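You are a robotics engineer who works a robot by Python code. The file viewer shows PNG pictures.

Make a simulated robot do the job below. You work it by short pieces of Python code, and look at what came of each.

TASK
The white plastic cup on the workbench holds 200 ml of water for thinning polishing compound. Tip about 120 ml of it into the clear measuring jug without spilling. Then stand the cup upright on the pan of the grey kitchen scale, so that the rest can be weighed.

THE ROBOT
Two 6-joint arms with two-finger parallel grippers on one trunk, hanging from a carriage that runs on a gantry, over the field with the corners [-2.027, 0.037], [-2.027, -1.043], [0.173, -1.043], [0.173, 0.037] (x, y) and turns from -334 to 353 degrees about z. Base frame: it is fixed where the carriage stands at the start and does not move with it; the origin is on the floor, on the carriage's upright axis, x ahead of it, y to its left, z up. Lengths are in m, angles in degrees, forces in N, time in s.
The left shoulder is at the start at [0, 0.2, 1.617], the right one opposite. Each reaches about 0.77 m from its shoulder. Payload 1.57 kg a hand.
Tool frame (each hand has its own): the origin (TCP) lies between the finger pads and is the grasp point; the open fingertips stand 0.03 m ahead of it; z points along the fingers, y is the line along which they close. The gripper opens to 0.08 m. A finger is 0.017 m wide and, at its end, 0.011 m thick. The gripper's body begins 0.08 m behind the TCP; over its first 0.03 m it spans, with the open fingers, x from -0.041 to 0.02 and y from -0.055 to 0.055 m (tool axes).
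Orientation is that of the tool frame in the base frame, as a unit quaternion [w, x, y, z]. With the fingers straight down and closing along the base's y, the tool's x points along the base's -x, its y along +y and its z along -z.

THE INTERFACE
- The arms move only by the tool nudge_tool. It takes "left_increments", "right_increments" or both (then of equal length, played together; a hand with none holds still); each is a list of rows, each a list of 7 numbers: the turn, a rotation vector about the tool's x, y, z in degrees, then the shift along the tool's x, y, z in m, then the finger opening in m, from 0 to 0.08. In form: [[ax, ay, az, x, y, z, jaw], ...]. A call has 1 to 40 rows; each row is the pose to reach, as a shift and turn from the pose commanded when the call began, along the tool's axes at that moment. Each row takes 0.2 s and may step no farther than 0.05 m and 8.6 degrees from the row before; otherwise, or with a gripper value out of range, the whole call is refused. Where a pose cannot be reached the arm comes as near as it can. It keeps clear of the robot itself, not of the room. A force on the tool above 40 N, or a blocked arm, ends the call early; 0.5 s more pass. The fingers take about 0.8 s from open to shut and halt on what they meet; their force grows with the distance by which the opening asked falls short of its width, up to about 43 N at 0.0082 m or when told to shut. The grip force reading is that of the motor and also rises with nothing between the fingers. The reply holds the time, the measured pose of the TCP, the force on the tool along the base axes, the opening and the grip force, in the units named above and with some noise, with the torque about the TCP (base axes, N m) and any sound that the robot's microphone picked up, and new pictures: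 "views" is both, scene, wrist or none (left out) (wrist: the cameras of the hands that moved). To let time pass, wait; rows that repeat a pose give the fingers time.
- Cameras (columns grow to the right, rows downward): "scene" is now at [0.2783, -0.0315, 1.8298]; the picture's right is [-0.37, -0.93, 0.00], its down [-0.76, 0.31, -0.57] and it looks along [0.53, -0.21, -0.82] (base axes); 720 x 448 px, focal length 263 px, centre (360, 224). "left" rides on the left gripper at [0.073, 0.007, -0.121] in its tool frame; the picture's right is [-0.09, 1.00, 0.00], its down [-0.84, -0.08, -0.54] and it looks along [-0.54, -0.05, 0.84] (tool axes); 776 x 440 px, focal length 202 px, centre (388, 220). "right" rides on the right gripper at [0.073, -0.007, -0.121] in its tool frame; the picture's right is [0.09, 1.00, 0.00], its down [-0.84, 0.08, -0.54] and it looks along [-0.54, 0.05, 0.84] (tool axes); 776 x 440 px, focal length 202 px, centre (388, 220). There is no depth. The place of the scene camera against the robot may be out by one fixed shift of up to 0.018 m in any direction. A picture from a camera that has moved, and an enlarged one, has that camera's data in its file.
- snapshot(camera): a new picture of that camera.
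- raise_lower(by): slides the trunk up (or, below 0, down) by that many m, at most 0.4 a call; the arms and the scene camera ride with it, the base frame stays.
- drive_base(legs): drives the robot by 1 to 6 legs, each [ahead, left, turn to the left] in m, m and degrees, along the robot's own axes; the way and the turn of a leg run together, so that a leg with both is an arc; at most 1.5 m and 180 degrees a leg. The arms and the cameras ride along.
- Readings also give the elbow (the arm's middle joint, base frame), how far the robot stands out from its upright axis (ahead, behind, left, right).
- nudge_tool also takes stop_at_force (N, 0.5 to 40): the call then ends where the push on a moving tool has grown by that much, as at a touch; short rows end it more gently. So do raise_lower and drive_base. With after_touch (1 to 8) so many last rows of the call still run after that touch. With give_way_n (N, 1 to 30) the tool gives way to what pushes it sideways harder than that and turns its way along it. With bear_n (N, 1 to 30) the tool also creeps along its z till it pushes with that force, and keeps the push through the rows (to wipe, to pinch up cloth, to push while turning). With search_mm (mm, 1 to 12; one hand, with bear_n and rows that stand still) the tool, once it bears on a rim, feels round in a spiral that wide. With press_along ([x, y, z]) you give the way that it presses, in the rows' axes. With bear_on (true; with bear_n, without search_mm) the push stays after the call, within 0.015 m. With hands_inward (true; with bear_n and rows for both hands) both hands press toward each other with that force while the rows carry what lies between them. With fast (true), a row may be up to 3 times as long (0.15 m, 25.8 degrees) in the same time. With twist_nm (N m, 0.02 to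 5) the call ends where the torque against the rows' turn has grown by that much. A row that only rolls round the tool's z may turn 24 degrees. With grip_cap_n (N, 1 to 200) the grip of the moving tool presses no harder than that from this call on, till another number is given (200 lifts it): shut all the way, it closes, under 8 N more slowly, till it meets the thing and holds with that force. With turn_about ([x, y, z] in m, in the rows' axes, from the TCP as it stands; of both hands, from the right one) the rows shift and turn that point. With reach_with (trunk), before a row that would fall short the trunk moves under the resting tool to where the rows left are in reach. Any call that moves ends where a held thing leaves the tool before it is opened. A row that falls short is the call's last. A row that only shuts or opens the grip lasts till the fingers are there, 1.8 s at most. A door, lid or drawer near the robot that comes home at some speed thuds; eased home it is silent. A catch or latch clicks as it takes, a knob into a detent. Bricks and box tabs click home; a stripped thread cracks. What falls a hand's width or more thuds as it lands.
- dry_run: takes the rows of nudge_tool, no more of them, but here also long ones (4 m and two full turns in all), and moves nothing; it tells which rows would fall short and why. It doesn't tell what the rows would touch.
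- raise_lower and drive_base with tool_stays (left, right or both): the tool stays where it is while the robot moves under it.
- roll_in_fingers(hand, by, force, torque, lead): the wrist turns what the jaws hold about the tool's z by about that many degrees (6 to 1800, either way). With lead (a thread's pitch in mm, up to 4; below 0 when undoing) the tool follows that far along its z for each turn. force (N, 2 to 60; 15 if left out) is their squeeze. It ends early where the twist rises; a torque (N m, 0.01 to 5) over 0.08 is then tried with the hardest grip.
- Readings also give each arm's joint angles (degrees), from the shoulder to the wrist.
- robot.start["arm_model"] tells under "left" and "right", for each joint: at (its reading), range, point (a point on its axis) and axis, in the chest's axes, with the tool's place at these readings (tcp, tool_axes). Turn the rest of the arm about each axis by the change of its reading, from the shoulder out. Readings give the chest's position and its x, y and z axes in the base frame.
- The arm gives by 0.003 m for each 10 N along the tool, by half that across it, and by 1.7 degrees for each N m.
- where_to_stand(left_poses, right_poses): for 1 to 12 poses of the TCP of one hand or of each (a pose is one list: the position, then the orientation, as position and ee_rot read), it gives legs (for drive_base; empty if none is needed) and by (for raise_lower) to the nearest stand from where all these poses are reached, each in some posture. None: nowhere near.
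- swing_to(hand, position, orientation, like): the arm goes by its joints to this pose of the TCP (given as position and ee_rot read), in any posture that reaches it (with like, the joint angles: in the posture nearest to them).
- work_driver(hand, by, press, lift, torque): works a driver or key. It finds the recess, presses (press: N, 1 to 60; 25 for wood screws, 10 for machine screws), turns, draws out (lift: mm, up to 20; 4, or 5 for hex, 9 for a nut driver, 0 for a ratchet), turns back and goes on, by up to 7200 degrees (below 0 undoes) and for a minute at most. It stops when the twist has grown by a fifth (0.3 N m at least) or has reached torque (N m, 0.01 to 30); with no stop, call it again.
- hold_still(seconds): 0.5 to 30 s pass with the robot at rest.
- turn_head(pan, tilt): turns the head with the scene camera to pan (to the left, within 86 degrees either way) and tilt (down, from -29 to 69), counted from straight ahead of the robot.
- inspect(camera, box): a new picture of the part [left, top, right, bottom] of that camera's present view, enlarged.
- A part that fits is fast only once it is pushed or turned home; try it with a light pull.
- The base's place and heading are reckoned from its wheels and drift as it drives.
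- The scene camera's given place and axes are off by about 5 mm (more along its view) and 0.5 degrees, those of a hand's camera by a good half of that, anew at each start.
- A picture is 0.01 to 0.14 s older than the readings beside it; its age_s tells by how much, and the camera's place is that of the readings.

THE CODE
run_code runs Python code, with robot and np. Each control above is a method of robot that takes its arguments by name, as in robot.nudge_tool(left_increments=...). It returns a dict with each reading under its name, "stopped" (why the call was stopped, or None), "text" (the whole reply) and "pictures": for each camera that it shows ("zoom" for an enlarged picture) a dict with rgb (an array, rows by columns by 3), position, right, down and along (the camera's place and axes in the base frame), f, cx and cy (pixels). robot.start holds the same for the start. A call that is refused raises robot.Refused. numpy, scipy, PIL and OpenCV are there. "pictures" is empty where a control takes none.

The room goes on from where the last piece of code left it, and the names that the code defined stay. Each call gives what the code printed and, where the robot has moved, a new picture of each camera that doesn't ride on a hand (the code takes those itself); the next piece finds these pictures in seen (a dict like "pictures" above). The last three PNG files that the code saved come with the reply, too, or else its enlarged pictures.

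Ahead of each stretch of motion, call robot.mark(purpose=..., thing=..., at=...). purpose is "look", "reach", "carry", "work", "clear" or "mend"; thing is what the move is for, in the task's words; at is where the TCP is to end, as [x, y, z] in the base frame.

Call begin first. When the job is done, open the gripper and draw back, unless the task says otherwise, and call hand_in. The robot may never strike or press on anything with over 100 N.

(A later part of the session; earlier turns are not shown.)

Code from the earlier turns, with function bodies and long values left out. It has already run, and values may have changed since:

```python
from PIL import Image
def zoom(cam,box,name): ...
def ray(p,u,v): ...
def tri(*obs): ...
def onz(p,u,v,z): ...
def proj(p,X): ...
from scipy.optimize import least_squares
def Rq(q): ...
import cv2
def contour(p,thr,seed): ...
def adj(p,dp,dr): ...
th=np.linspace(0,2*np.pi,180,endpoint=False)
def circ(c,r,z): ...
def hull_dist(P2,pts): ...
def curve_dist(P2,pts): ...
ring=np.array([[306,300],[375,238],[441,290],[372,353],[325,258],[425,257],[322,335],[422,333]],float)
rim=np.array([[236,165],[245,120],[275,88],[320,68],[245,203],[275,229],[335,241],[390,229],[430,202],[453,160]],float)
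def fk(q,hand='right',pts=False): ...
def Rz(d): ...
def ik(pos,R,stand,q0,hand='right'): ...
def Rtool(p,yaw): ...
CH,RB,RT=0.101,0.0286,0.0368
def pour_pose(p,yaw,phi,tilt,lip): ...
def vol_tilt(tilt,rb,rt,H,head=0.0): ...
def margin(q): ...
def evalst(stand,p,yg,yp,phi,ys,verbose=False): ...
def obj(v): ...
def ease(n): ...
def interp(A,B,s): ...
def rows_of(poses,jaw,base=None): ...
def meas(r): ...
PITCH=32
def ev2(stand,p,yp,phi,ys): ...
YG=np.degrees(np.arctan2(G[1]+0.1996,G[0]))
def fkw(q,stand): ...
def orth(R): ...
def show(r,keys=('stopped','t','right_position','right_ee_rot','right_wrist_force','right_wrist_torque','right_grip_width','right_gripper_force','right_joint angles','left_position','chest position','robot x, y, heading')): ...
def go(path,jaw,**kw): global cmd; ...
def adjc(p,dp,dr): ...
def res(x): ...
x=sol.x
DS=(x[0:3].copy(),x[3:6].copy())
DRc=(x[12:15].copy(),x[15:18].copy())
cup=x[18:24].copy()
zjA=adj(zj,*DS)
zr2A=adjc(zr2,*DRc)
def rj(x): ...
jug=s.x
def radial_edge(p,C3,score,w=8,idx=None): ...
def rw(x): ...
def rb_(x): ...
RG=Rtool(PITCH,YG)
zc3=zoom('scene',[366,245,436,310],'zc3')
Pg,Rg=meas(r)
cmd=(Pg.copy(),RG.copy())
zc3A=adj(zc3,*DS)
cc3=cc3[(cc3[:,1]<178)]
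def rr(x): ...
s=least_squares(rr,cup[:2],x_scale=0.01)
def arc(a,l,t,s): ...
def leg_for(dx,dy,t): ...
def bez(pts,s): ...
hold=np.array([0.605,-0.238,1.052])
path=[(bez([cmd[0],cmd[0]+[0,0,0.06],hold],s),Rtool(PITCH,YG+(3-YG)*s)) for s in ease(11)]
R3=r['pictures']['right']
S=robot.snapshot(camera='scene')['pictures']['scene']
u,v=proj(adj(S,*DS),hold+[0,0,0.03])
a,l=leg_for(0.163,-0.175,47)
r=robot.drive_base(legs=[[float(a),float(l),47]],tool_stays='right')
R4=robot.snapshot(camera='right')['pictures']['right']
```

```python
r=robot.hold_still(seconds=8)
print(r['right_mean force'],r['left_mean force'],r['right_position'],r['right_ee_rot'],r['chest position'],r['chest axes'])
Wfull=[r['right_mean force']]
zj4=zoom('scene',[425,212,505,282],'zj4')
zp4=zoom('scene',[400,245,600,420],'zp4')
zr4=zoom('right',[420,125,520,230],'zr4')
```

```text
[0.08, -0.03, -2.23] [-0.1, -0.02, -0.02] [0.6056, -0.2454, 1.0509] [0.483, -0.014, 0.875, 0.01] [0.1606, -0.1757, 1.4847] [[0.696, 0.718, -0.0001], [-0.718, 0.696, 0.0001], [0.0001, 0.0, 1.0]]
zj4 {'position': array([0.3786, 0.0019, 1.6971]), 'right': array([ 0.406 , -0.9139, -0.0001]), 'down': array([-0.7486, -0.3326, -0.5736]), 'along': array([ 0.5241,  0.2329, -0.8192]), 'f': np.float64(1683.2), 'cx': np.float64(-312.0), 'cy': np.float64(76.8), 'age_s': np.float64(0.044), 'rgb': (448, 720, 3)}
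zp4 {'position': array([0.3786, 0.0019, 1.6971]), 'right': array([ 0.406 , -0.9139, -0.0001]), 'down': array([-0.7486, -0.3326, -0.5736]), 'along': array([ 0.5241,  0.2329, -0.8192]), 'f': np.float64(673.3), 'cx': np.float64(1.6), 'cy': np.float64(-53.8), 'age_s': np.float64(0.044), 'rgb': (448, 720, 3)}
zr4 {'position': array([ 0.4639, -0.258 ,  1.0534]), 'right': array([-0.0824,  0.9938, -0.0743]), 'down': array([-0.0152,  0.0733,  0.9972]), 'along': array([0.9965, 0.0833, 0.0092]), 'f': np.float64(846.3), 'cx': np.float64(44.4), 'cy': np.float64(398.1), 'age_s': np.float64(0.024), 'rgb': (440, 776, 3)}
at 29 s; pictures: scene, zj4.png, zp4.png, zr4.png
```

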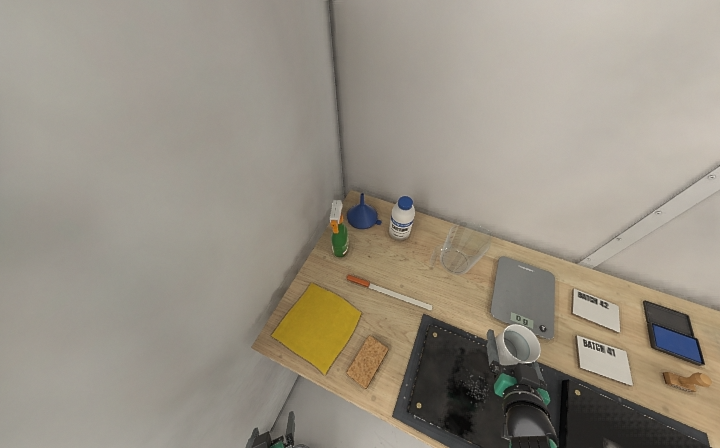

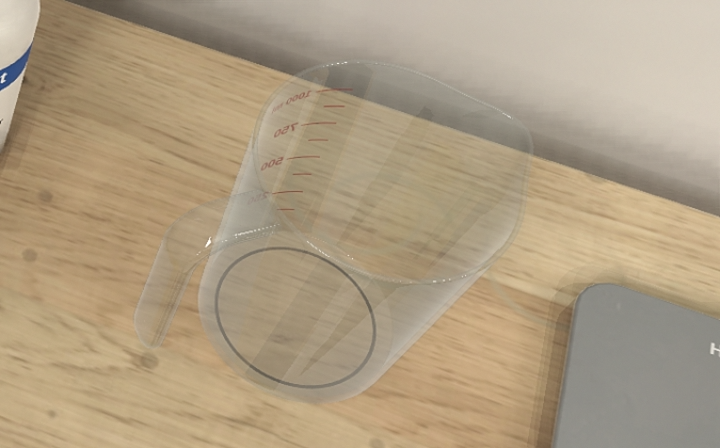

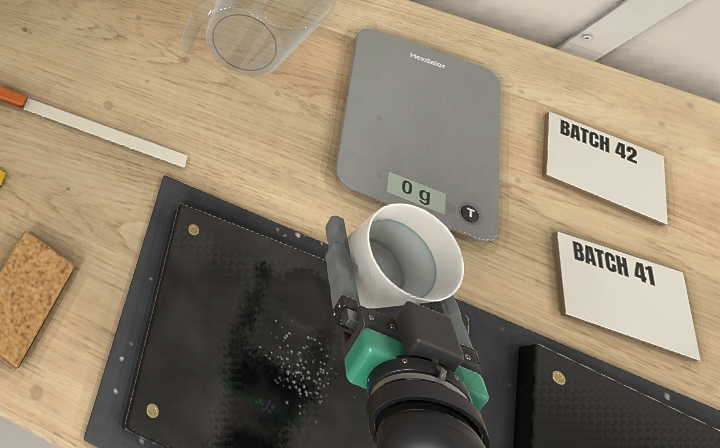

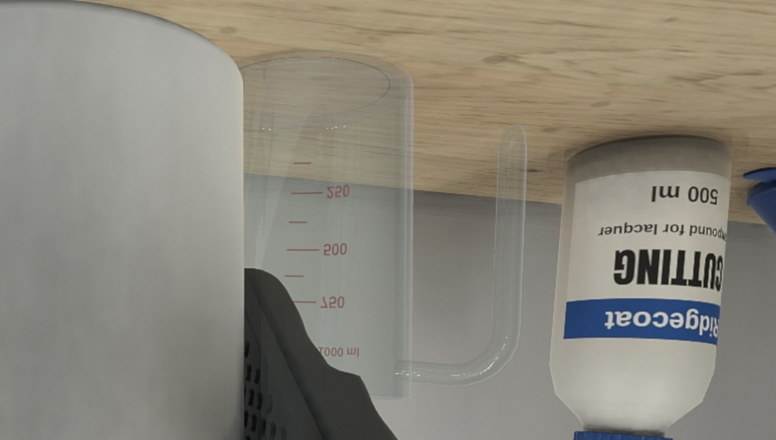

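```python
hd=np.degrees(np.arctan2(r['chest axes'][0][1],r['chest axes'][0][0]));print(hd)
DS2=(Rz(hd)@DS[0],Rz(hd)@DS[1])
zp4A=adj(zp4,*DS2);zj4A=adj(zj4,*DS2);zr4A=adjc(zr4,*DRc);R4A=adjc(R4,*DRc)
old=x[24:].reshape(-1,3)
for n,uv,i in (('NL',(152.5,410.5),0),('FL',(193.5,229.5),1),('mat',None,3),('T',(470,213.5),4),('dispFR',(446,192),7)):
    if uv: print(n,onz(zp4A,*uv,old[i,2]),old[i])
print('Rcam FL',onz(R4A,595,67.5,0.9345),'FR',onz(R4A,237,25,0.9345),old[5],'T',onz(R4A,287.5,107,0.919))
print(tri((zp4A,193.5,229.5),(R4A,595,67.5)),tri((zp4A,470,213.5),(R4A,287.5,107)))
ring4=np.array([[216,304],[232,263],[278,247],[335,265],[368,300],[375,332],[355,374],[310,387],[255,369],[225,335]],float)
rim4=np.array([[252,152],[262,108],[300,73],[355,61],[410,70],[270,212],[315,256],[370,278],[420,283],[475,272]],float)
def rj(x):
    P=np.vstack([circ(x[:2],x[6],x[5]),circ(x[:2],x[3],x[5]+x[4])])
    return np.r_[curve_dist(proj(zj4A,circ(x[:2],x[2],x[5]+0.004)),ring4),curve_dist(proj(zj4A,circ(x[:2],x[3],x[5]+x[4])),rim4),
      hull_dist(proj(zr4A,P),np.array([[320,50],[413,100],[413,250],[411,390],[395,399]],float)),(x[5]-0.8995)/0.001]
s=least_squares(rj,jug,x_scale=0.01);print('jug',s.x,np.round(s.fun,1));jug2=s.x
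sc={n:onz(zp4A,*uv,0.919) for n,uv in dict(FL=(358,23),FR=(501,72),NR=(498,246),NL=(335,181),dFL=(388,173),dFR=(446,192)).items()};print(sc)
Pn,Rn=meas(r)
ce=np.array([[364,235],[378,209],[400,203],[430,213],[455,240],[463,270],[452,296],[428,303],[395,289],[372,262]],float)
def rr(x): return curve_dist(proj(zp4A,circ(x[:2],0.0368,Pn[2]+0.0518)),ce)
s=least_squares(rr,Pn[:2]+0.001,x_scale=0.01);print('rim c',s.x,Pn,np.round(s.fun,1))
```

```text
45.89137585037574
NL [ 0.4327 -0.1206  0.9348] [ 0.4313 -0.1123  0.9348]
FL [ 0.6035 -0.1144  0.9345] [ 0.6014 -0.1066  0.9345]
T [ 0.7482 -0.3893  0.9188] [ 0.7452 -0.3792  0.9188]
dispFR [ 0.762  -0.3639  0.9188] [ 0.7567 -0.3543  0.9188]
Rcam FL [ 0.6009 -0.1051  0.9345] FR [ 0.6091 -0.3552  0.9345] [ 0.6103 -0.3567  0.9343] T [ 0.7418 -0.3771  0.919 ]
(array([ 0.5989, -0.1119,  0.9397]), [0.0032, 0.0032]) (array([ 0.7496, -0.3853,  0.9164]), [0.0049, 0.0049])
jug [ 0.863  -0.1181  0.0404  0.0596  0.1466  0.9051  0.0563] [ 2.   0.5  0.4  0.2  2.   1.5  1.9  0.1  0.8  2.2  1.7  1.5  0.7  0.4  0.4  2.1  2.3  1.3  3.4  2.2 -0.1 -3.   4.9 10.3 -5.2  5.6]
{'FL': array([ 0.9437, -0.2463,  0.919 ]), 'FR': array([ 0.9443, -0.417 ,  0.919 ]), 'NR': array([ 0.7245, -0.418 ,  0.919 ]), 'NL': array([ 0.7238, -0.249 ,  0.919 ]), 'dFL': array([ 0.7575, -0.3025,  0.919 ]), 'dFR': array([ 0.7619, -0.3638,  0.919 ])}
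rim c [ 0.6083 -0.256 ] [ 0.6056 -0.2454  1.0509] [2.1 1.  1.  1.4 1.1 0.7 1.5 1.3 0.3 0.5]
at 29 s; pictures: none, as the robot has not moved
```

```python
lm=[((152.5,410.5),0),((193.5,229.5),1),((470,213.5),4),((446,192),7),((163,176),None),((559,377.5),None)]
def rc(y):
    q=adj(zp4,y[:3],y[3:6]);qj=adj(zj4,y[:3],y[3:6]);out=list((y[:3]-DS[0])/0.006)+list((y[3:6]-DS2[1])/0.005)
    sh=np.r_[y[6:8],0];out+=list(y[6:8]/0.002)
    for uv,i in lm:
        if i is not None: out+=list((proj(q,old[i]+sh)-uv)/1.2)
    out+=list(curve_dist(proj(q,circ(Pn[:2]+[0.001,-0.002],0.0368,Pn[2]+0.0518)),ce)/2)
    for uv,i in (((595,67.5),1),((237,25),5),((287.5,107),4)): out+=list((proj(R4A,old[i]+sh)-uv)/1.0)
    j=y[8:]
    out+=list(curve_dist(proj(qj,circ(j[:2]+sh[:2],j[2],j[5]+0.004)),ring4)/1.5)+list(curve_dist(proj(qj,circ(j[:2]+sh[:2],j[3],j[5]+j[4])),rim4)/2)
    out+=list(curve_dist(proj(zjA,circ(j[:2],j[2],j[5]+0.004)),ring)/1.5)+list(curve_dist(proj(zjA,circ(j[:2],j[3],j[5]+j[4])),rim)/2)
    P=np.vstack([circ(j[:2]+sh[:2],j[6],j[5]),circ(j[:2]+sh[:2],j[3],j[5]+j[4])])
    out+=list(hull_dist(proj(zr4A,P),np.array([[320,50],[413,100],[413,250],[411,390],[395,399]],float))/2)
    P=np.vstack([circ(j[:2],j[6],j[5]),circ(j[:2],j[3],j[5]+j[4])])
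    out+=list(hull_dist(proj(zr2A,P),np.array([[340,88],[300,93],[246,265],[240,320],[400,380],[330,376]],float))/2)
    return np.array(out)
s=least_squares(rc,np.r_[DS[0],DS2[1],0,0,jug],x_scale=0.01);y=s.x;print(y[:8],'jug',y[8:],s.cost);print(np.round(s.fun,1))
DS2=(y[:3].copy(),y[3:6].copy());jug2=y[8:].copy();jug2[:2]+=y[6:8]
zp4A=adj(zp4,*DS2);zj4A=adj(zj4,*DS2)
sc={n:onz(zp4A,*uv,0.919) for n,uv in dict(FL=(358,23),FR=(501,72),NR=(498,246),NL=(335,181),dFL=(388,173),dFR=(446,192)).items()};print(sc)
print('spout',onz(zj4A,528,125,jug2[5]+jug2[4]))
# jug ticks on the wall
def onjug(p,u,v,far=True):
    o,d=ray(p,u,v);ts=np.linspace(0.1,1.3,12001);X=o+ts[:,None]*d
    f=np.hypot(X[:,0]-jug2[0],X[:,1]-jug2[1])-(jug2[6]+(jug2[3]-jug2[6])*(X[:,2]-jug2[5])/jug2[4])
    k=np.where(np.diff(np.sign(f))!=0)[0];return X[k[-1] if far else k[0]]
for n,a_,b_ in ((125,(287,209),(303,163)),(250,(288,191),(307,193)),(375,(301,174),(298,222)),(500,(304,156),(302,250))):
    print(n,onjug(zj4A,*a_),onjug(zr4A,*b_),tri((zj4A,*a_),(zr4A,*b_)))
```

```text
[-0.0092  0.0036 -0.0026  0.0115  0.0007  0.0024 -0.0005  0.0009] jug [ 0.8649 -0.111   0.0406  0.0592  0.1467  0.8994  0.0471] 20.82850339742577
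[-0.4 -0.5  0.1  1.4  0.5 -0.1 -0.3  0.5  0.1  0.2  0.4  0.7 -0.2  0.1 -0.1  1.8  1.   0.3  0.3  0.4  0.2  0.1  0.7  0.8  0.2  0.3 -0.6 -0.2 -0.2
  0.6 -0.1  0.9  0.4  0.2  0.5  0.7  0.2  0.   0.9  0.4  0.2  0.6  0.7  0.2  0.4  0.6  0.6  1.1  1.3  0.2  0.9  0.1  0.5  0.4  0.3  1.   0.4  1.1
  0.1  1.2  1.   0.7  1.   1.   1.   0.7  0.8  1.1  0.8  0.4 -0.8  1.   0.1 -1.8 -1.1 -1.1 -1.2  0.4 -0.2 -0.8 -1.1]
{'FL': array([ 0.94  , -0.2364,  0.919 ]), 'FR': array([ 0.9397, -0.4059,  0.919 ]), 'NR': array([ 0.7212, -0.4071,  0.919 ]), 'NL': array([ 0.7211, -0.2391,  0.919 ]), 'dFL': array([ 0.7544, -0.2924,  0.919 ]), 'dFR': array([ 0.7586, -0.3533,  0.919 ])}
spout [ 0.9145 -0.1657  1.0462]
125 [ 0.9093 -0.0894  0.9273] [ 0.9095 -0.091   0.9216] (array([ 0.9138, -0.0899,  0.9205]), [0.0004, 0.0004])
250 [ 0.9088 -0.0855  0.9436] [ 0.9093 -0.0876  0.9374] (array([ 0.9139, -0.0861,  0.9363]), [0.0002, 0.0002])
375 [ 0.9112 -0.0875  0.9581] [ 0.912  -0.0904  0.9528] (array([ 0.9161, -0.0886,  0.9517]), [0.0003, 0.0003])
500 [ 0.9111 -0.0846  0.9735] [ 0.9118 -0.0871  0.9676] (array([ 0.9161, -0.0854,  0.9668]), [0.0, 0.0])
at 29 s; pictures: none, as the robot has not moved
```

```python
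JC=np.array([0.8645,-0.1105]);ZR=1.0465;CH=0.1004;HG=0.0485
def box(x0,x1,y0,y1,z0,z1,st=0.004):
    g=np.stack(np.meshgrid(*[np.linspace(a,b,max(2,int((b-a)/st)+1)) for a,b in((x0,x1),(y0,y1),(z0,z1))],indexing='ij'),-1).reshape(-1,3)
    m=(np.isclose(g,[x0,y0,z0])|np.isclose(g,[x1,y1,z1])).any(1);return g[m]
parts=[]
for sg in (1,-1):
    parts+=[box(-.009,.009,.0335,.046,.005,.031)*[1,sg,1],box(-.01,.01,.0335,.054,-.07,.005)*[1,sg,1],box(-.015,.015,.03,.068,-.095,-.062)*[1,sg,1]]
parts+=[box(-.03,.03,-.058,.058,-.125,-.08,.006),box(-.06,-.02,-.024,.024,-.125,-.078,.006),box(-.05,.05,-.05,.05,-.27,-.125,.01),box(.04,.1,-.03,.03,-.15,-.1,.008)]
HAND=np.vstack(parts)
cupP=np.vstack([circ([0,0],RB+(RT-RB)*h/CH,h-HG)[::3] for h in np.linspace(0,CH,26)])
CUPT=cupP@Rtool(PITCH,0)
ang=np.degrees(th);dsp=np.abs((ang+48+180)%360-180);rimr=0.0595+0.017*np.clip(1-dsp/32,0,1)
JUG=np.vstack([np.stack([JC[0]+(0.048+(0.0595-0.048)*f+(rimr-0.0595)*f**3)*np.cos(th),JC[1]+(0.048+(0.0595-0.048)*f+(rimr-0.0595)*f**3)*np.sin(th),np.full(180,0.9+(ZR-0.9)*f)],1) for f in np.linspace(0.3,1,26)]+
  [np.array([[JC[0]+rr_*np.cos(np.radians(132)),JC[1]+rr_*np.sin(np.radians(132)),1.042] for rr_ in np.linspace(.06,.115,12)])])
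from scipy.spatial import cKDTree
TJ=cKDTree(JUG)
def clear(P,R): return TJ.query(HAND@R.T+P)[0].min(),TJ.query(CUPT@R.T+P)[0].min()
stand=(0.1606,-0.1757,hd,1.4847)
for yp,phi in ((20,85),(18,80),(14,84),(20,75)):
    print(yp,phi);q=np.array([25,25,0,60,-40,-35,0.])
    for t,off in ((30,0.034),(40,0.028),(50,0.026),(60,0.026),(70,0.026)):
        d=Rz(yp+phi)@np.array([1.,0,0])
        for h in np.arange(0.02,0.12,0.002):
            P,R,_=pour_pose(PITCH,yp,phi,t,np.r_[JC,ZR+h]-d*off);c=clear(P,R)
            if min(c)>0.012: break
        q,e=ik(P,R,stand,q);print('  ',t,round(h,3),np.round(c,3),np.round(P,3),np.round(q),round(e,2))
```

```text
20 85
   30 0.084 [0.014 0.022] [ 0.888 -0.199  1.104] [ 30.  27.   0.  68. -21. -37. -11.] 0.0
   40 0.078 [0.013 0.029] [ 0.888 -0.197  1.108] [ 27.  27.   0.  66. -34. -37.  -7.] 0.0
   50 0.066 [0.013 0.032] [ 0.888 -0.197  1.107] [ 25.  28.   0.  61. -49. -36.  -1.] 0.0
   60 0.056 [0.014 0.034] [ 0.888 -0.197  1.108] [ 23.  29.   0.  56. -64. -37.   6.] 0.0
   70 0.046 [0.013 0.034] [ 0.887 -0.195  1.109] [ 21.  31.   0.  48. -80. -38.  14.] 0.0
18 80
   30 0.084 [0.012 0.025] [ 0.877 -0.201  1.104] [ 29.  26.   0.  71. -23. -43.  -8.] 0.0
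   40 0.078 [0.013 0.031] [ 0.877 -0.199  1.108] [ 26.  27.   0.  69. -35. -45.  -6.] 0.0
   50 0.066 [0.013 0.034] [ 0.877 -0.199  1.107] [ 23.  28.   0.  64. -47. -45.  -3.] 0.0
   60 0.054 [0.013 0.034] [ 0.877 -0.199  1.106] [ 21.  30.   0.  57. -60. -45.   2.] 0.0
   70 0.046 [0.014 0.035] [ 0.877 -0.197  1.109] [ 19.  32.   0.  50. -72. -47.   6.] 0.0
14 84
   30 0.084 [0.013 0.025] [ 0.877 -0.201  1.104] [ 27.  26.   0.  69. -31. -42.   1.] 0.0
   40 0.078 [0.013 0.031] [ 0.877 -0.199  1.108] [ 24.  27.   0.  66. -42. -44.   3.] 0.0
   50 0.066 [0.013 0.034] [ 0.877 -0.199  1.107] [ 22.  29.   0.  61. -55. -44.   7.] 0.0
   60 0.054 [0.013 0.034] [ 0.877 -0.199  1.106] [ 20.  31.   0.  53. -68. -45.  12.] 0.0
   70 0.046 [0.014 0.035] [ 0.877 -0.197  1.109] [ 18.  34.   0.  44. -80. -47.  17.] 0.0
20 75
   30 0.086 [0.014 0.028] [ 0.873 -0.202  1.106] [ 29.  26.   0.  74. -19. -47. -13.] 0.0
   40 0.078 [0.013 0.032] [ 0.872 -0.2    1.108] [ 26.  27.   0.  71. -30. -49. -12.] 0.0
   50 0.066 [0.013 0.034] [ 0.872 -0.2    1.107] [ 23.  29.   0.  66. -41. -49.  -9.] 0.0
   60 0.054 [0.013 0.035] [ 0.872 -0.2    1.106] [ 21.  30.   0.  60. -53. -50.  -6.] 0.0
   70 0.044 [0.012 0.034] [ 0.872 -0.198  1.107] [ 18.  33.   0.  52. -65. -51.  -2.] 0.0
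at 29 s; pictures: none, as the robot has not moved
```

```python
YP,PHI=19,84
dP=Rz(YP+PHI)@np.array([1.,0,0])
def PP(t):
    h=np.interp(t,[30,40,50,60,70,76],[0.084,0.076,0.064,0.053,0.044,0.039]);off=np.interp(t,[30,40,50,60,76],[0.034,0.028,0.026,0.026,0.026])
    return pour_pose(PITCH,YP,PHI,t,np.r_[JC,ZR+h]-dP*off)[:2]
def yaw_of(R): return np.degrees(np.arctan2(-R[0,1],R[1,1]))
y0=yaw_of(Rn);print(y0,np.degrees(np.arcsin(-Rn[2,2])),Rn[2,1])
cmd=(Pn+[0,0,0.0008],Rtool(PITCH,y0))
end=PP(32)
def sm(s): s=np.clip(s,0,1);return s*s*(3-2*s)
n=22;path=[]
for k,s in enumerate(ease(n)):
    P=bez([cmd[0],cmd[0]+[0.10,0,0.05],end[0]+[-0.06,-0.035,0.012],end[0]],s)
    yw=y0+(YP-y0)*s;t=32*sm(((k+1)/n-0.5)/0.5)
    path.append((P,pour_pose(PITCH,yw,PHI,t,np.zeros(3))[1]))
q=np.array(r['right_joint angles'])
for P,R in path:
    q,e=ik(P,R,stand,q);print(np.round(P,3),np.round(clear(P,R),3),np.round(q),round(e,2))
full=path+[PP(t) for t in range(36,76,4)]
print(robot.dry_run(right_increments=rows_of(full,0.0))['text'])
```

```text
1.9591685275181951 32.19842086391385 0.003979143523383471
[ 0.607 -0.245  1.052] [0.185 0.198] [ 17. -27.   0. 118. -35. -42.  43.] 0.0
[ 0.612 -0.245  1.055] [0.181 0.195] [ 18. -26.   0. 118. -33. -42.  40.] 0.0
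[ 0.619 -0.245  1.058] [0.174 0.188] [ 20. -25.   0. 119. -30. -42.  36.] 0.0
[ 0.63  -0.245  1.063] [0.165 0.179] [ 23. -23.   0. 119. -26. -42.  31.] 0.0
[ 0.643 -0.245  1.068] [0.153 0.168] [ 25. -21.   0. 119. -21. -43.  25.] 0.0
[ 0.659 -0.244  1.074] [0.14  0.155] [ 28. -18.   0. 118. -16. -44.  19.] 0.0
[ 0.677 -0.244  1.081] [0.125 0.14 ] [ 30. -15.   0. 117. -12. -45.  14.] 0.0
[ 0.696 -0.242  1.087] [0.11  0.125] [ 32. -11.   0. 115.  -8. -47.   9.] 0.0
[ 0.717 -0.241  1.092] [0.095 0.108] [ 34.  -7.   0. 113.  -4. -48.   5.] 0.0
[ 0.739 -0.238  1.097] [0.081 0.091] [ 35.  -3.   0. 110.  -1. -49.   2.] 0.0
[ 0.76  -0.236  1.101] [0.067 0.075] [ 37.   1.   0. 106.   1. -49.  -1.] 0.0
[ 0.781 -0.232  1.104] [0.054 0.061] [ 37.   5.   0. 102.   3. -49.  -4.] 0.0
[ 0.801 -0.229  1.107] [0.044 0.049] [ 37.   9.   0.  98.   2. -49.  -6.] 0.0
[ 0.819 -0.224  1.108] [0.036 0.04 ] [ 36.  12.   0.  93.   1. -48.  -8.] 0.0
[ 0.835 -0.22   1.108] [0.031 0.035] [ 35.  16.   0.  89.  -2. -47.  -9.] 0.0
[ 0.849 -0.216  1.108] [0.027 0.031] [ 34.  19.   0.  85.  -5. -46. -10.] 0.0
[ 0.861 -0.211  1.108] [0.023 0.029] [ 33.  21.   0.  80.  -9. -44. -11.] 0.0
[ 0.87  -0.208  1.107] [0.02  0.028] [ 32.  23.   0.  76. -14. -42. -11.] 0.0
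[ 0.877 -0.204  1.106] [0.017 0.026] [ 31.  25.   0.  73. -18. -41. -10.] 0.0
[ 0.881 -0.202  1.105] [0.014 0.025] [ 30.  26.   0.  70. -21. -40.  -9.] 0.0
[ 0.884 -0.2    1.105] [0.013 0.025] [ 29.  27.   0.  69. -24. -39.  -9.] 0.0
[ 0.885 -0.2    1.104] [0.012 0.024] [ 29.  27.   0.  68. -25. -39.  -8.] 0.0
every row is in reach
at 29 s; pictures: scene
```

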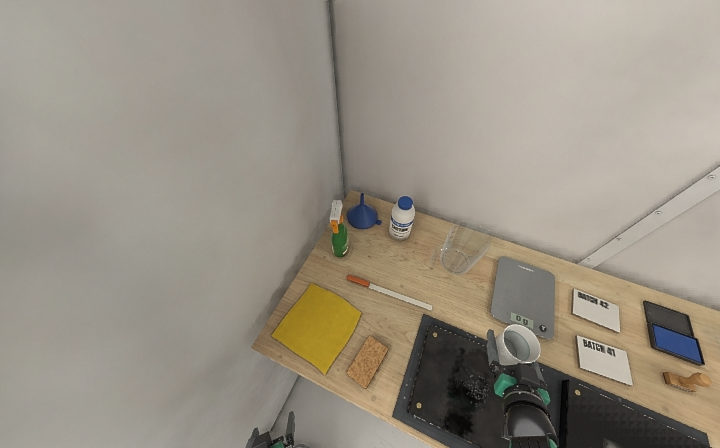

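```python
end=PP(30);path=[]
for k,s in enumerate(ease(n)):
    P=bez([cmd[0],cmd[0]+[0.10,0,0.05],end[0]+[-0.06,-0.035,0.012],end[0]],s)
    yw=y0+(YP-y0)*s;t=30*sm(((k+1)/n-0.5)/0.5)
    path.append((P,pour_pose(PITCH,yw,PHI,t,np.zeros(3))[1]))
robot.mark(purpose='carry',thing='white plastic cup',at=[float(v) for v in end[0]])
r=go(path,0.0,views='wrist')
R5=r['pictures']['right'];Image.fromarray(R5['rgb']).save('R5.png')
zj5=zoom('scene',[430,190,550,290],'zj5')
def cuptilt(R):
    u=R@Rtool(PITCH,0).T@np.array([0,0,1.]);return np.degrees(np.arccos(u[2])),np.degrees(np.arctan2(u[1],u[0]))
print(cuptilt(meas(r)[1]))
```

```text
t: 33.8
left_position: [0.2429, 0.1931, 0.8643]
left_ee_rot: [0.228, -0.378, 0.892, 0.096]
left_wrist_force: [-0.5, 1.4, 1.3]
left_wrist_torque: [0.01, -0.05, -0.03]
left_grip_width: 0.08
left_gripper_force: 0.0
left_joint angles: [0.0, -5.1, 0.0, 73.6, 0.0, -39.9, 0.0]
left_elbow: [0.024, -0.0301, 1.1777]
right_position: [0.8847, -0.2016, 1.1032]
right_ee_rot: [0.474, -0.265, 0.827, -0.146]
right_wrist_force: [0.0, -0.4, -1.6]
right_wrist_torque: [0.01, -0.01, 0.01]
right_grip_width: 0.0669
right_gripper_force: 12.7
right_joint angles: [29.8, 26.2, 0.0, 69.4, -21.3, -39.1, -10.1]
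right_elbow: [0.4627, -0.2687, 1.2252]
right joints allow a turn about the tool's z of: [180.0, -160.0]
trunk travel left (down, up): [-0.483, 0.153]
robot x, y, heading: [0.1594, -0.1741, 45.9]
stands out: [0.525, 0.094, 0.263, 0.59]
chest position: [0.1605, -0.1757, 1.4847]
chest axes: [[0.696, 0.718, -0.0001], [-0.718, 0.696, 0.0001], [0.0002, 0.0, 1.0]]
head pan, tilt: [-21.9, 55.0]
err [-0.0005 -0.0016 -0.0008] [0.2069 0.3235 0.1031]
zj5 {'position': array([0.3786, 0.0019, 1.697 ]), 'right': array([ 0.406 , -0.9139, -0.0001]), 'down': array([-0.7486, -0.3326, -0.5735]), 'along': array([ 0.5241,  0.2329, -0.8192]), 'f': np.float64(1178.2), 'cx': np.float64(-222.4), 'cy': np.float64(152.3), 'age_s': np.float64(0.05), 'rgb': (448, 720, 3)}
(np.float64(29.726484507249253), np.float64(102.63361794108332))
at 34 s; pictures: scene, R5.png, zj5.png
```

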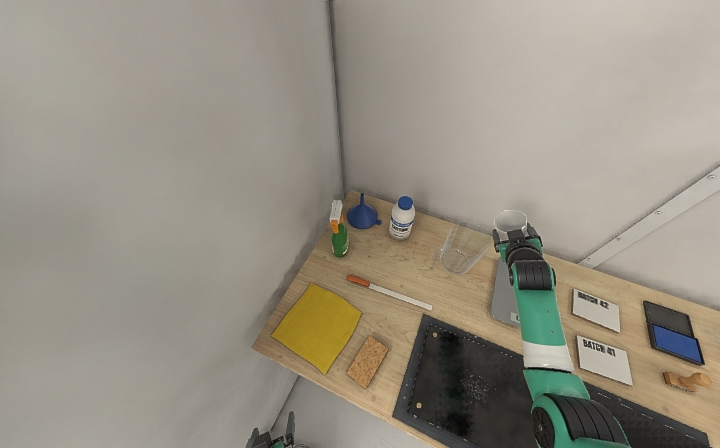

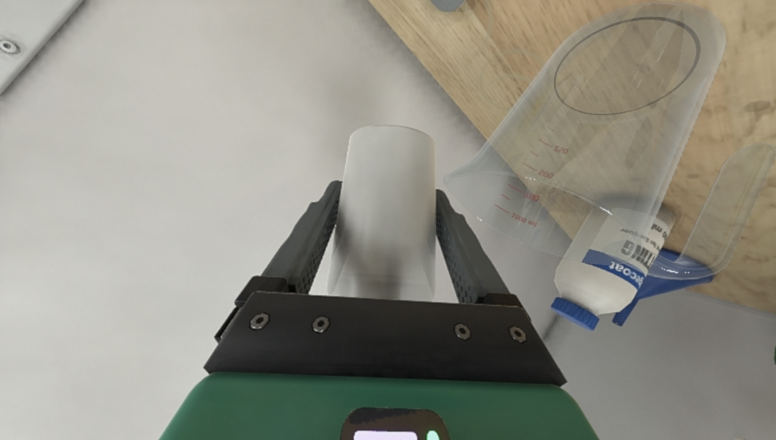

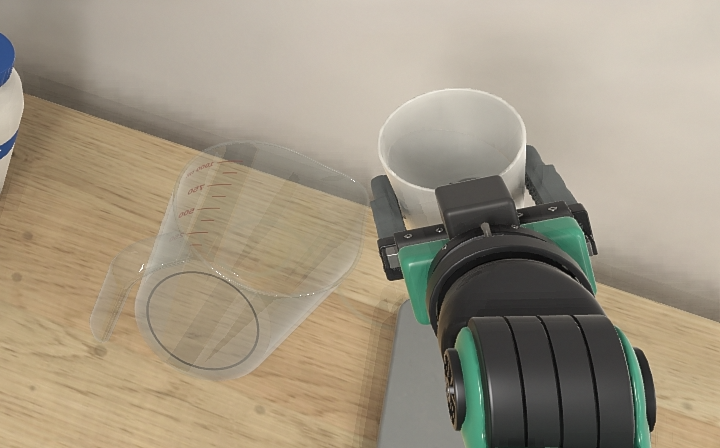

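```python
def overlay(p,r,name,sc=1):
    P,R=meas(r);T=R@Rtool(PITCH,0).T
    rimc=circ([0,0],RT,CH-HG)@T.T+P;bot=circ([0,0],RB,-HG)@T.T+P;lip=rimc[np.argmin(rimc[:,2])]
    im=cv2.resize(p['rgb'],None,fx=sc,fy=sc,interpolation=cv2.INTER_CUBIC)
    for C,col in ((rimc[::3],(255,0,0)),(bot[::3],(255,0,0)),(circ(JC,0.0592,ZR)[::3],(0,0,255)),(circ(JC,0.0406,0.9034)[::3],(0,0,255)),(np.array([[lip[0],lip[1],z] for z in np.arange(ZR,lip[2],0.004)]),(0,170,0))):
        for u,v in proj(p,C): cv2.circle(im,(int(u*sc),int(v*sc)),1,col,-1)
    Image.fromarray(im).save(name);print('lip',lip,'from jug axis',lip[:2]-JC)
overlay(adj(zj5,*DS2),r,'o1.png');overlay(adjc(R5,*DRc),r,'o2.png')
```

```text
lip [ 0.8717 -0.1454  1.13  ] from jug axis [ 0.0072 -0.0349]
lip [ 0.8717 -0.1454  1.13  ] from jug axis [ 0.0072 -0.0349]
at 34 s; pictures: o1.png, o2.png
```

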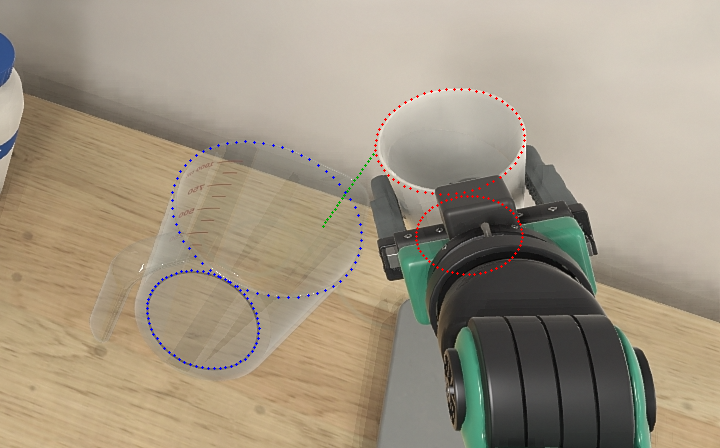

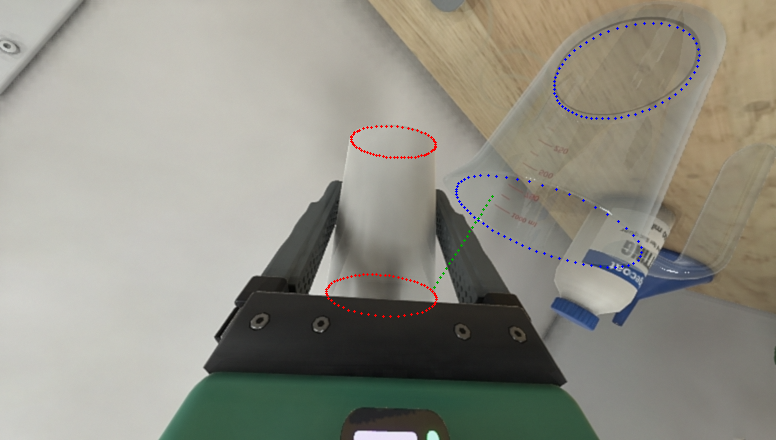

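```python
r=robot.hold_still(seconds=6)
print(r['right_mean force'],r['left_mean force']);Wfull.append(r['right_mean force'])
zc5=zoom('scene',[488,202,534,242],'zc5')
zjE=zoom('scene',[432,218,498,280],'zjE')
zrE=zoom('right',[430,0,760,270],'zrE')
```

```text
[-0.08, -0.05, -2.12] [-0.06, -0.02, 0.01]
zc5 {'position': array([0.3786, 0.0019, 1.697 ]), 'right': array([ 0.406 , -0.9139, -0.0001]), 'down': array([-0.7486, -0.3326, -0.5735]), 'along': array([ 0.5241,  0.2329, -0.8192]), 'f': np.float64(2945.6), 'cx': np.float64(-1331.2), 'cy': np.float64(246.4), 'age_s': np.float64(0.045), 'rgb': (448, 720, 3)}
zjE {'position': array([0.3786, 0.0019, 1.697 ]), 'right': array([ 0.406 , -0.9139, -0.0001]), 'down': array([-0.7486, -0.3326, -0.5735]), 'along': array([ 0.5241,  0.2329, -0.8192]), 'f': np.float64(1900.4), 'cx': np.float64(-398.7), 'cy': np.float64(43.4), 'age_s': np.float64(0.045), 'rgb': (448, 720, 3)}
zrE {'position': array([ 0.7521, -0.2517,  1.1152]), 'right': array([-0.339 ,  0.759 , -0.5558]), 'down': array([-0.1477,  0.5405,  0.8283]), 'along': array([ 0.9291,  0.3629, -0.0711]), 'f': np.float64(329.1), 'cx': np.float64(143.7), 'cy': np.float64(358.5), 'age_s': np.float64(0.025), 'rgb': (440, 776, 3)}
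at 40 s; pictures: scene, zc5.png, zjE.png, zrE.png
```

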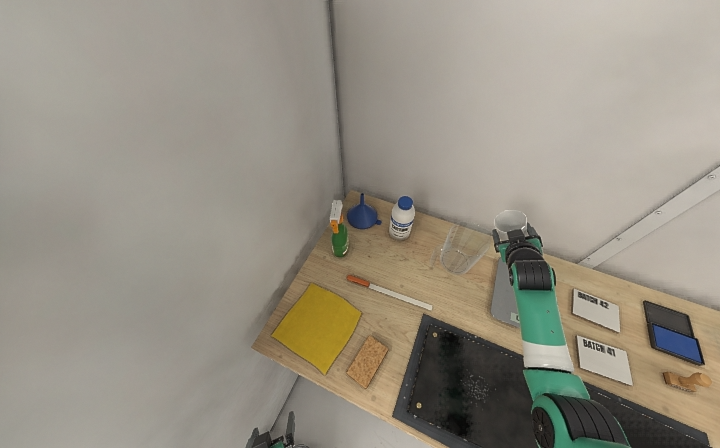

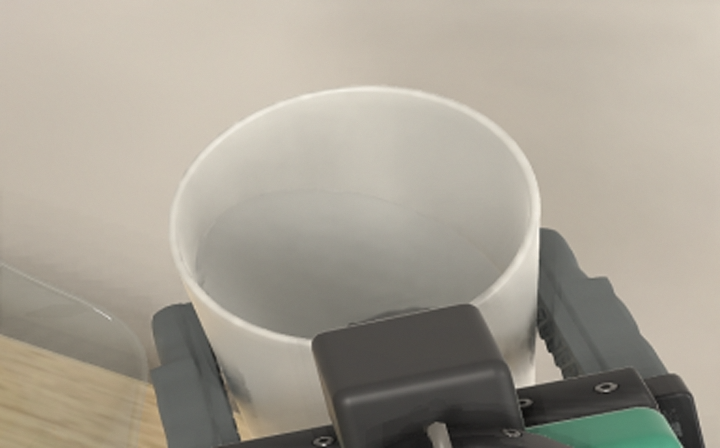

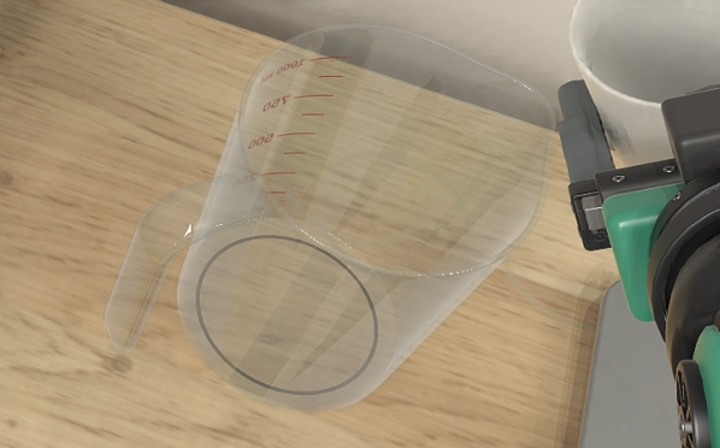

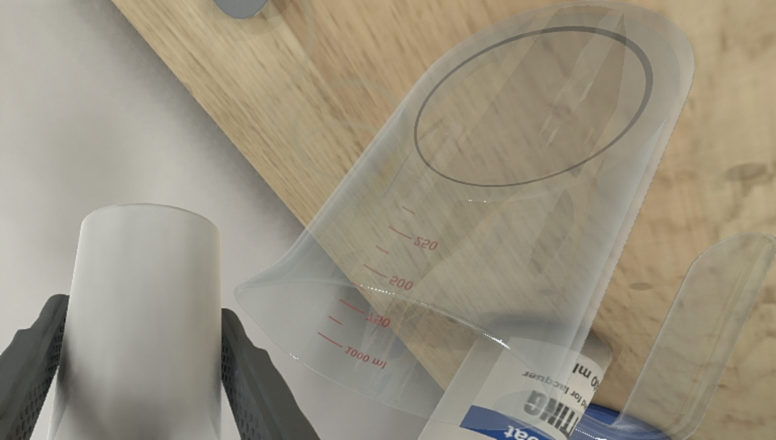

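```python
ts=[30.6,32.2,34.4,36.6,38.6,40.3,41.8,43.2,44.5,45.8,47.1,48.4,49.7,51,52.2,53.4,54.6,55.8,57,58.1,59.1,60,60.8,61.4,61.8,62,62,62]
path=[PP(t) for t in ts]
robot.mark(purpose='work',thing='tip water from the cup into the measuring jug',at=[float(v) for v in path[-1][0]])
r=go(path,0.0,views='wrist')
print(cuptilt(meas(r)[1]))
R6=r['pictures']['right'];Image.fromarray(R6['rgb']).save('R6.png')
zj6=zoom('scene',[432,200,532,280],'zj6')
```

```text
t: 46.0
left_position: [0.243, 0.1931, 0.8643]
left_ee_rot: [0.228, -0.378, 0.892, 0.096]
left_wrist_force: [0.2, -0.3, 0.9]
left_mean force: [0.1, 0.79, -0.05]
left_wrist_torque: [0.02, 0.01, -0.02]
left_grip_width: 0.08
left_gripper_force: 0.1
left_joint angles: [0.0, -5.1, 0.0, 73.6, 0.0, -39.9, 0.0]
left_elbow: [0.024, -0.0301, 1.1777]
right_position: [0.8841, -0.1985, 1.1027]
right_ee_rot: [0.437, -0.375, 0.725, -0.378]
right_wrist_force: [0.4, 1.3, -1.0]
right_mean force: [0.26, 0.27, -1.89]
right_wrist_torque: [0.01, -0.01, -0.02]
right_grip_width: 0.0668
right_gripper_force: 12.7
right_joint angles: [21.8, 29.1, 0.0, 55.0, -66.4, -39.1, 6.8]
right_elbow: [0.4665, -0.2414, 1.237]
right joints allow a turn about the tool's z of: [160.0, -180.0]
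trunk travel left (down, up): [-0.483, 0.153]
robot x, y, heading: [0.1594, -0.1741, 45.9]
stands out: [0.514, 0.094, 0.263, 0.581]
chest position: [0.1605, -0.1757, 1.4847]
chest axes: [[0.696, 0.718, -0.0001], [-0.718, 0.696, 0.0001], [0.0001, 0.0, 1.0]]
head pan, tilt: [-21.9, 55.0]
err [-0.0004 -0.0012 -0.0031] [0.1705 0.2903 0.2696]
(np.float64(61.76826092822258), np.float64(103.13909544341531))
zj6 {'position': array([0.3786, 0.0019, 1.6971]), 'right': array([ 0.406 , -0.9139, -0.0001]), 'down': array([-0.7486, -0.3326, -0.5736]), 'along': array([ 0.5241,  0.2329, -0.8192]), 'f': np.float64(1472.8), 'cx': np.float64(-323.2), 'cy': np.float64(134.4), 'age_s': np.float64(0.047), 'rgb': (448, 720, 3)}
at 47 s; pictures: scene, R6.png, zj6.png
```

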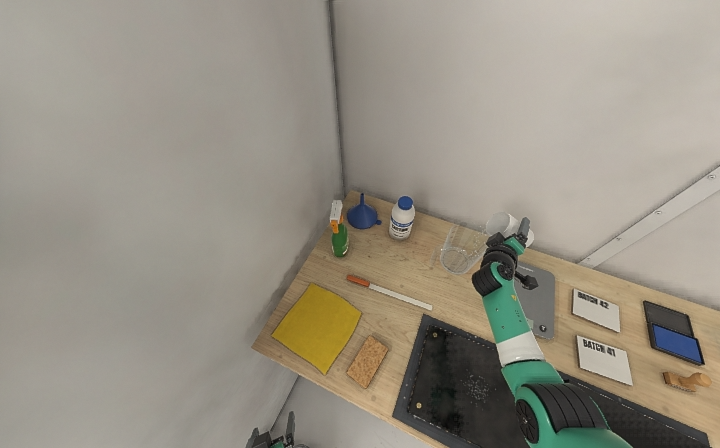

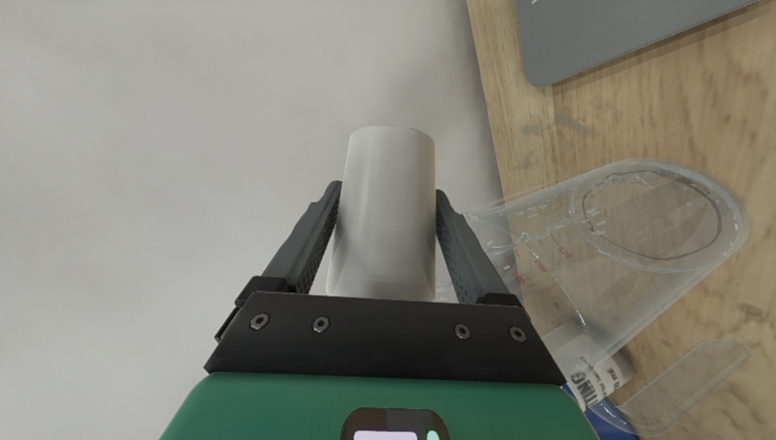

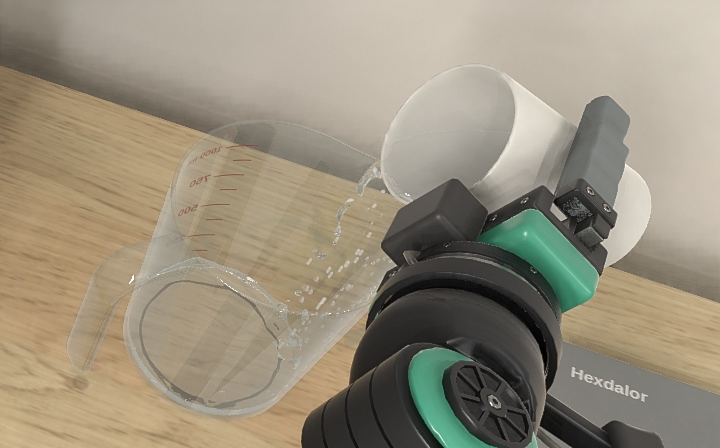

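```python
zr7=zoom('right',[440,70,760,300],'zr7')
zj7=zoom('scene',[432,218,498,280],'zj7')
zr8=zoom('right',[490,80,640,200],'zr8')
```

```text
zr7 {'position': array([ 0.7483, -0.2388,  1.1242]), 'right': array([-0.2404,  0.3503, -0.9052]), 'down': array([-0.2321,  0.8847,  0.4041]), 'along': array([ 0.9425,  0.3073, -0.1314]), 'f': np.float64(386.4), 'cx': np.float64(33.7), 'cy': np.float64(287.0), 'age_s': np.float64(0.023), 'rgb': (440, 776, 3)}
zj7 {'position': array([0.3786, 0.0019, 1.6971]), 'right': array([ 0.406 , -0.9139, -0.0001]), 'down': array([-0.7486, -0.3326, -0.5736]), 'along': array([ 0.5241,  0.2329, -0.8192]), 'f': np.float64(1900.4), 'cx': np.float64(-398.7), 'cy': np.float64(43.4), 'age_s': np.float64(0.05), 'rgb': (448, 720, 3)}
zr8 {'position': array([ 0.7483, -0.2388,  1.1242]), 'right': array([-0.2404,  0.3503, -0.9052]), 'down': array([-0.2321,  0.8848,  0.4041]), 'along': array([ 0.9425,  0.3073, -0.1314]), 'f': np.float64(740.5), 'cx': np.float64(-261.0), 'cy': np.float64(513.3), 'age_s': np.float64(0.029), 'rgb': (440, 776, 3)}
at 51 s; pictures: zr7.png, zj7.png, zr8.png
```

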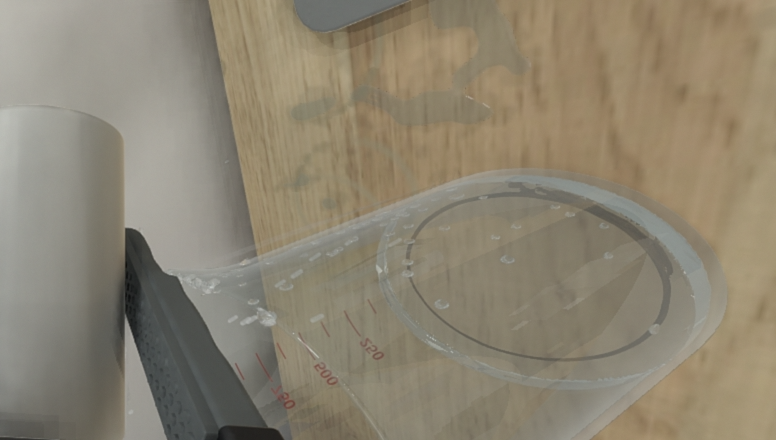

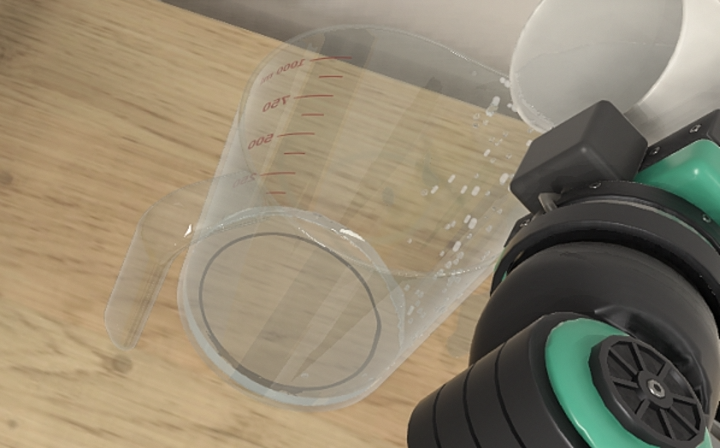

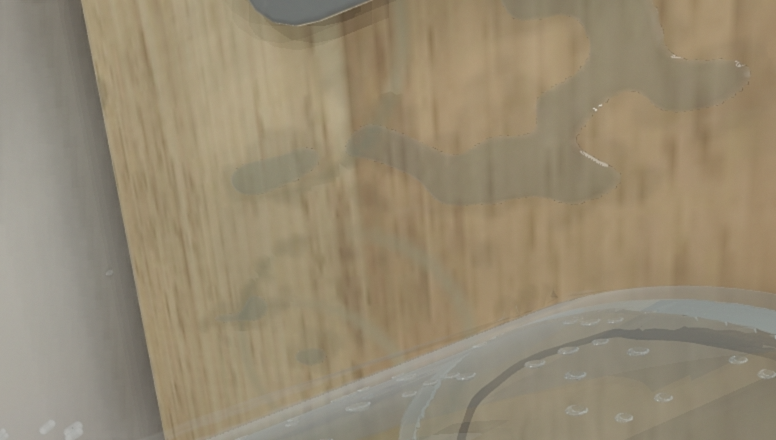

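```python
robot.mark(purpose='mend',thing='stop the dribble from the cup',at=[0.885,-0.195,1.107])
path=[PP(t) for t in (57,51,47,45,45)]
r=go(path,0.0,views='wrist')
R7=r['pictures']['right'];Image.fromarray(R7['rgb']).save('R7.png')
zj8=zoom('scene',[432,218,512,290],'zj8')
zr9=zoom('right',[400,0,776,300],'zr9')
```

```text
t: 52.8
left_position: [0.243, 0.1932, 0.8643]
left_ee_rot: [0.228, -0.378, 0.892, 0.096]
left_wrist_force: [-0.9, -0.1, -0.5]
left_wrist_torque: [0.02, 0.0, 0.01]
left_grip_width: 0.08
left_gripper_force: 0.1
left_joint angles: [0.0, -5.1, 0.0, 73.6, 0.0, -39.9, 0.0]
left_elbow: [0.024, -0.0301, 1.1777]
right_position: [0.8836, -0.1992, 1.1028]
right_ee_rot: [0.462, -0.318, 0.786, -0.259]
right_wrist_force: [0.7, 0.0, -1.1]
right_wrist_torque: [0.01, 0.02, -0.01]
right_grip_width: 0.0668
right_gripper_force: 11.9
right_joint angles: [25.5, 26.8, 0.0, 65.0, -41.9, -38.6, -3.3]
right_elbow: [0.4622, -0.2567, 1.227]
right joints allow a turn about the tool's z of: [170.0, -170.0]
trunk travel left (down, up): [-0.483, 0.153]
robot x, y, heading: [0.1594, -0.1741, 45.9]
stands out: [0.52, 0.094, 0.263, 0.586]
chest position: [0.1606, -0.1757, 1.4847]
chest axes: [[0.696, 0.718, -0.0001], [-0.718, 0.696, 0.0001], [0.0001, 0.0, 1.0]]
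head pan, tilt: [-21.9, 55.0]
err [-0.0011 -0.0013 -0.003 ] [ 0.1365  0.0627 -0.0075]
zj8 {'position': array([0.3786, 0.0019, 1.6971]), 'right': array([ 0.406 , -0.9139, -0.0001]), 'down': array([-0.7486, -0.3326, -0.5736]), 'along': array([ 0.5241,  0.2329, -0.8192]), 'f': np.float64(1636.4), 'cx': np.float64(-336.9), 'cy': np.float64(37.3), 'age_s': np.float64(0.043), 'rgb': (448, 720, 3)}
zr9 {'position': array([ 0.7522, -0.2446,  1.1206]), 'right': array([-0.2941,  0.5938, -0.7489]), 'down': array([-0.1948,  0.7299,  0.6552]), 'along': array([ 0.9357,  0.3386, -0.099 ]), 'f': np.float64(296.2), 'cx': np.float64(206.9), 'cy': np.float64(322.7), 'age_s': np.float64(0.024), 'rgb': (440, 776, 3)}
at 53 s; pictures: scene, R7.png, zj8.png, zr9.png
```

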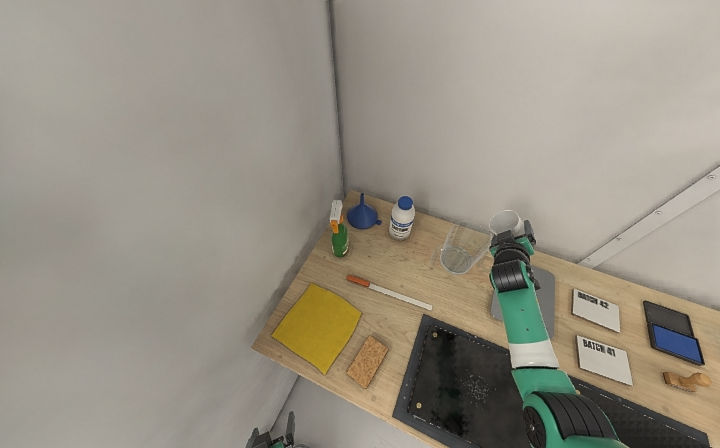

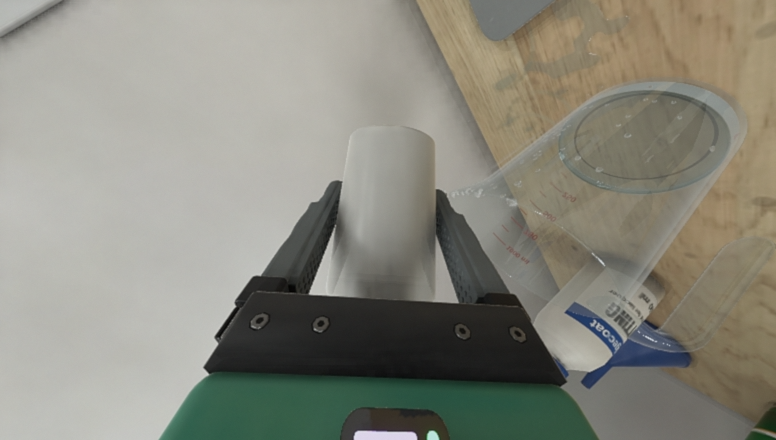

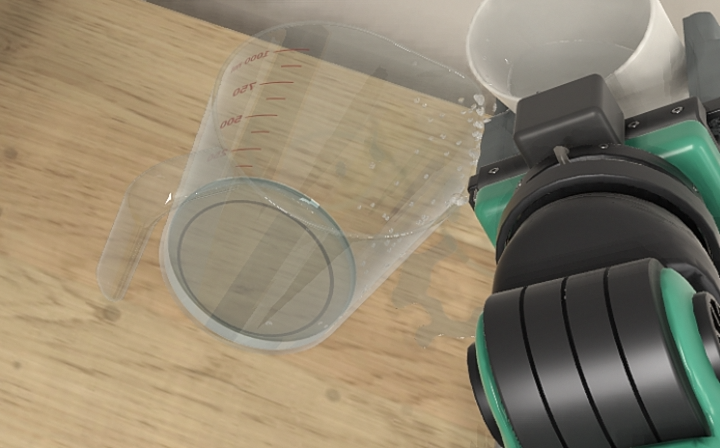

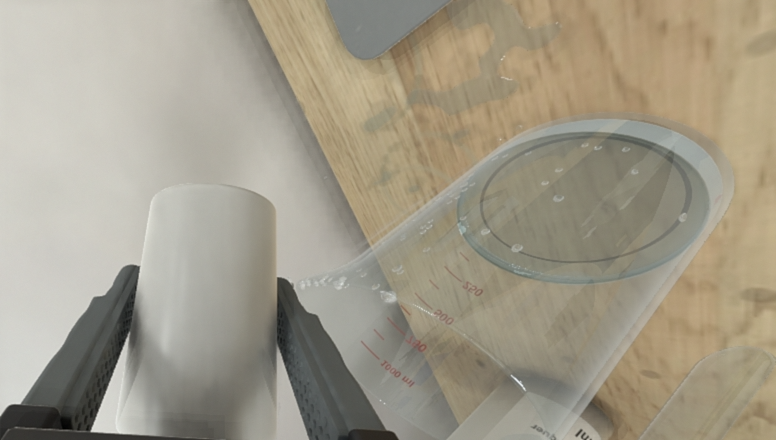

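```python
r=robot.hold_still(seconds=10)
print(r['right_mean force'],r['left_mean force'],r['t']);W1=[r['right_mean force']]
zr10=zoom('right',[530,70,760,215],'zr10')
zj9=zoom('scene',[436,232,482,278],'zj9')
zr11=zoom('right',[480,0,660,130],'zr11')
```

```text
[-0.03, 0.02, -1.43] [0.01, 0.06, -0.02] 63.3
zr10 {'position': array([ 0.7523, -0.2446,  1.1206]), 'right': array([-0.2941,  0.5936, -0.749 ]), 'down': array([-0.195 ,  0.73  ,  0.6551]), 'along': array([ 0.9357,  0.3386, -0.0989]), 'f': np.float64(612.9), 'cx': np.float64(-391.9), 'cy': np.float64(455.2), 'age_s': np.float64(0.045), 'rgb': (440, 776, 3)}
zj9 {'position': array([0.3786, 0.0019, 1.6971]), 'right': array([ 0.406 , -0.9139, -0.0001]), 'down': array([-0.7486, -0.3326, -0.5736]), 'along': array([ 0.5241,  0.2329, -0.8192]), 'f': np.float64(2561.4), 'cx': np.float64(-604.2), 'cy': np.float64(-77.9), 'age_s': np.float64(0.032), 'rgb': (448, 720, 3)}
zr11 {'position': array([ 0.7523, -0.2446,  1.1206]), 'right': array([-0.2941,  0.5936, -0.749 ]), 'down': array([-0.195 ,  0.73  ,  0.6551]), 'along': array([ 0.9357,  0.3386, -0.0989]), 'f': np.float64(683.6), 'cx': np.float64(-228.0), 'cy': np.float64(744.6), 'age_s': np.float64(0.045), 'rgb': (440, 776, 3)}
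at 63 s; pictures: scene, zr10.png, zj9.png, zr11.png
```

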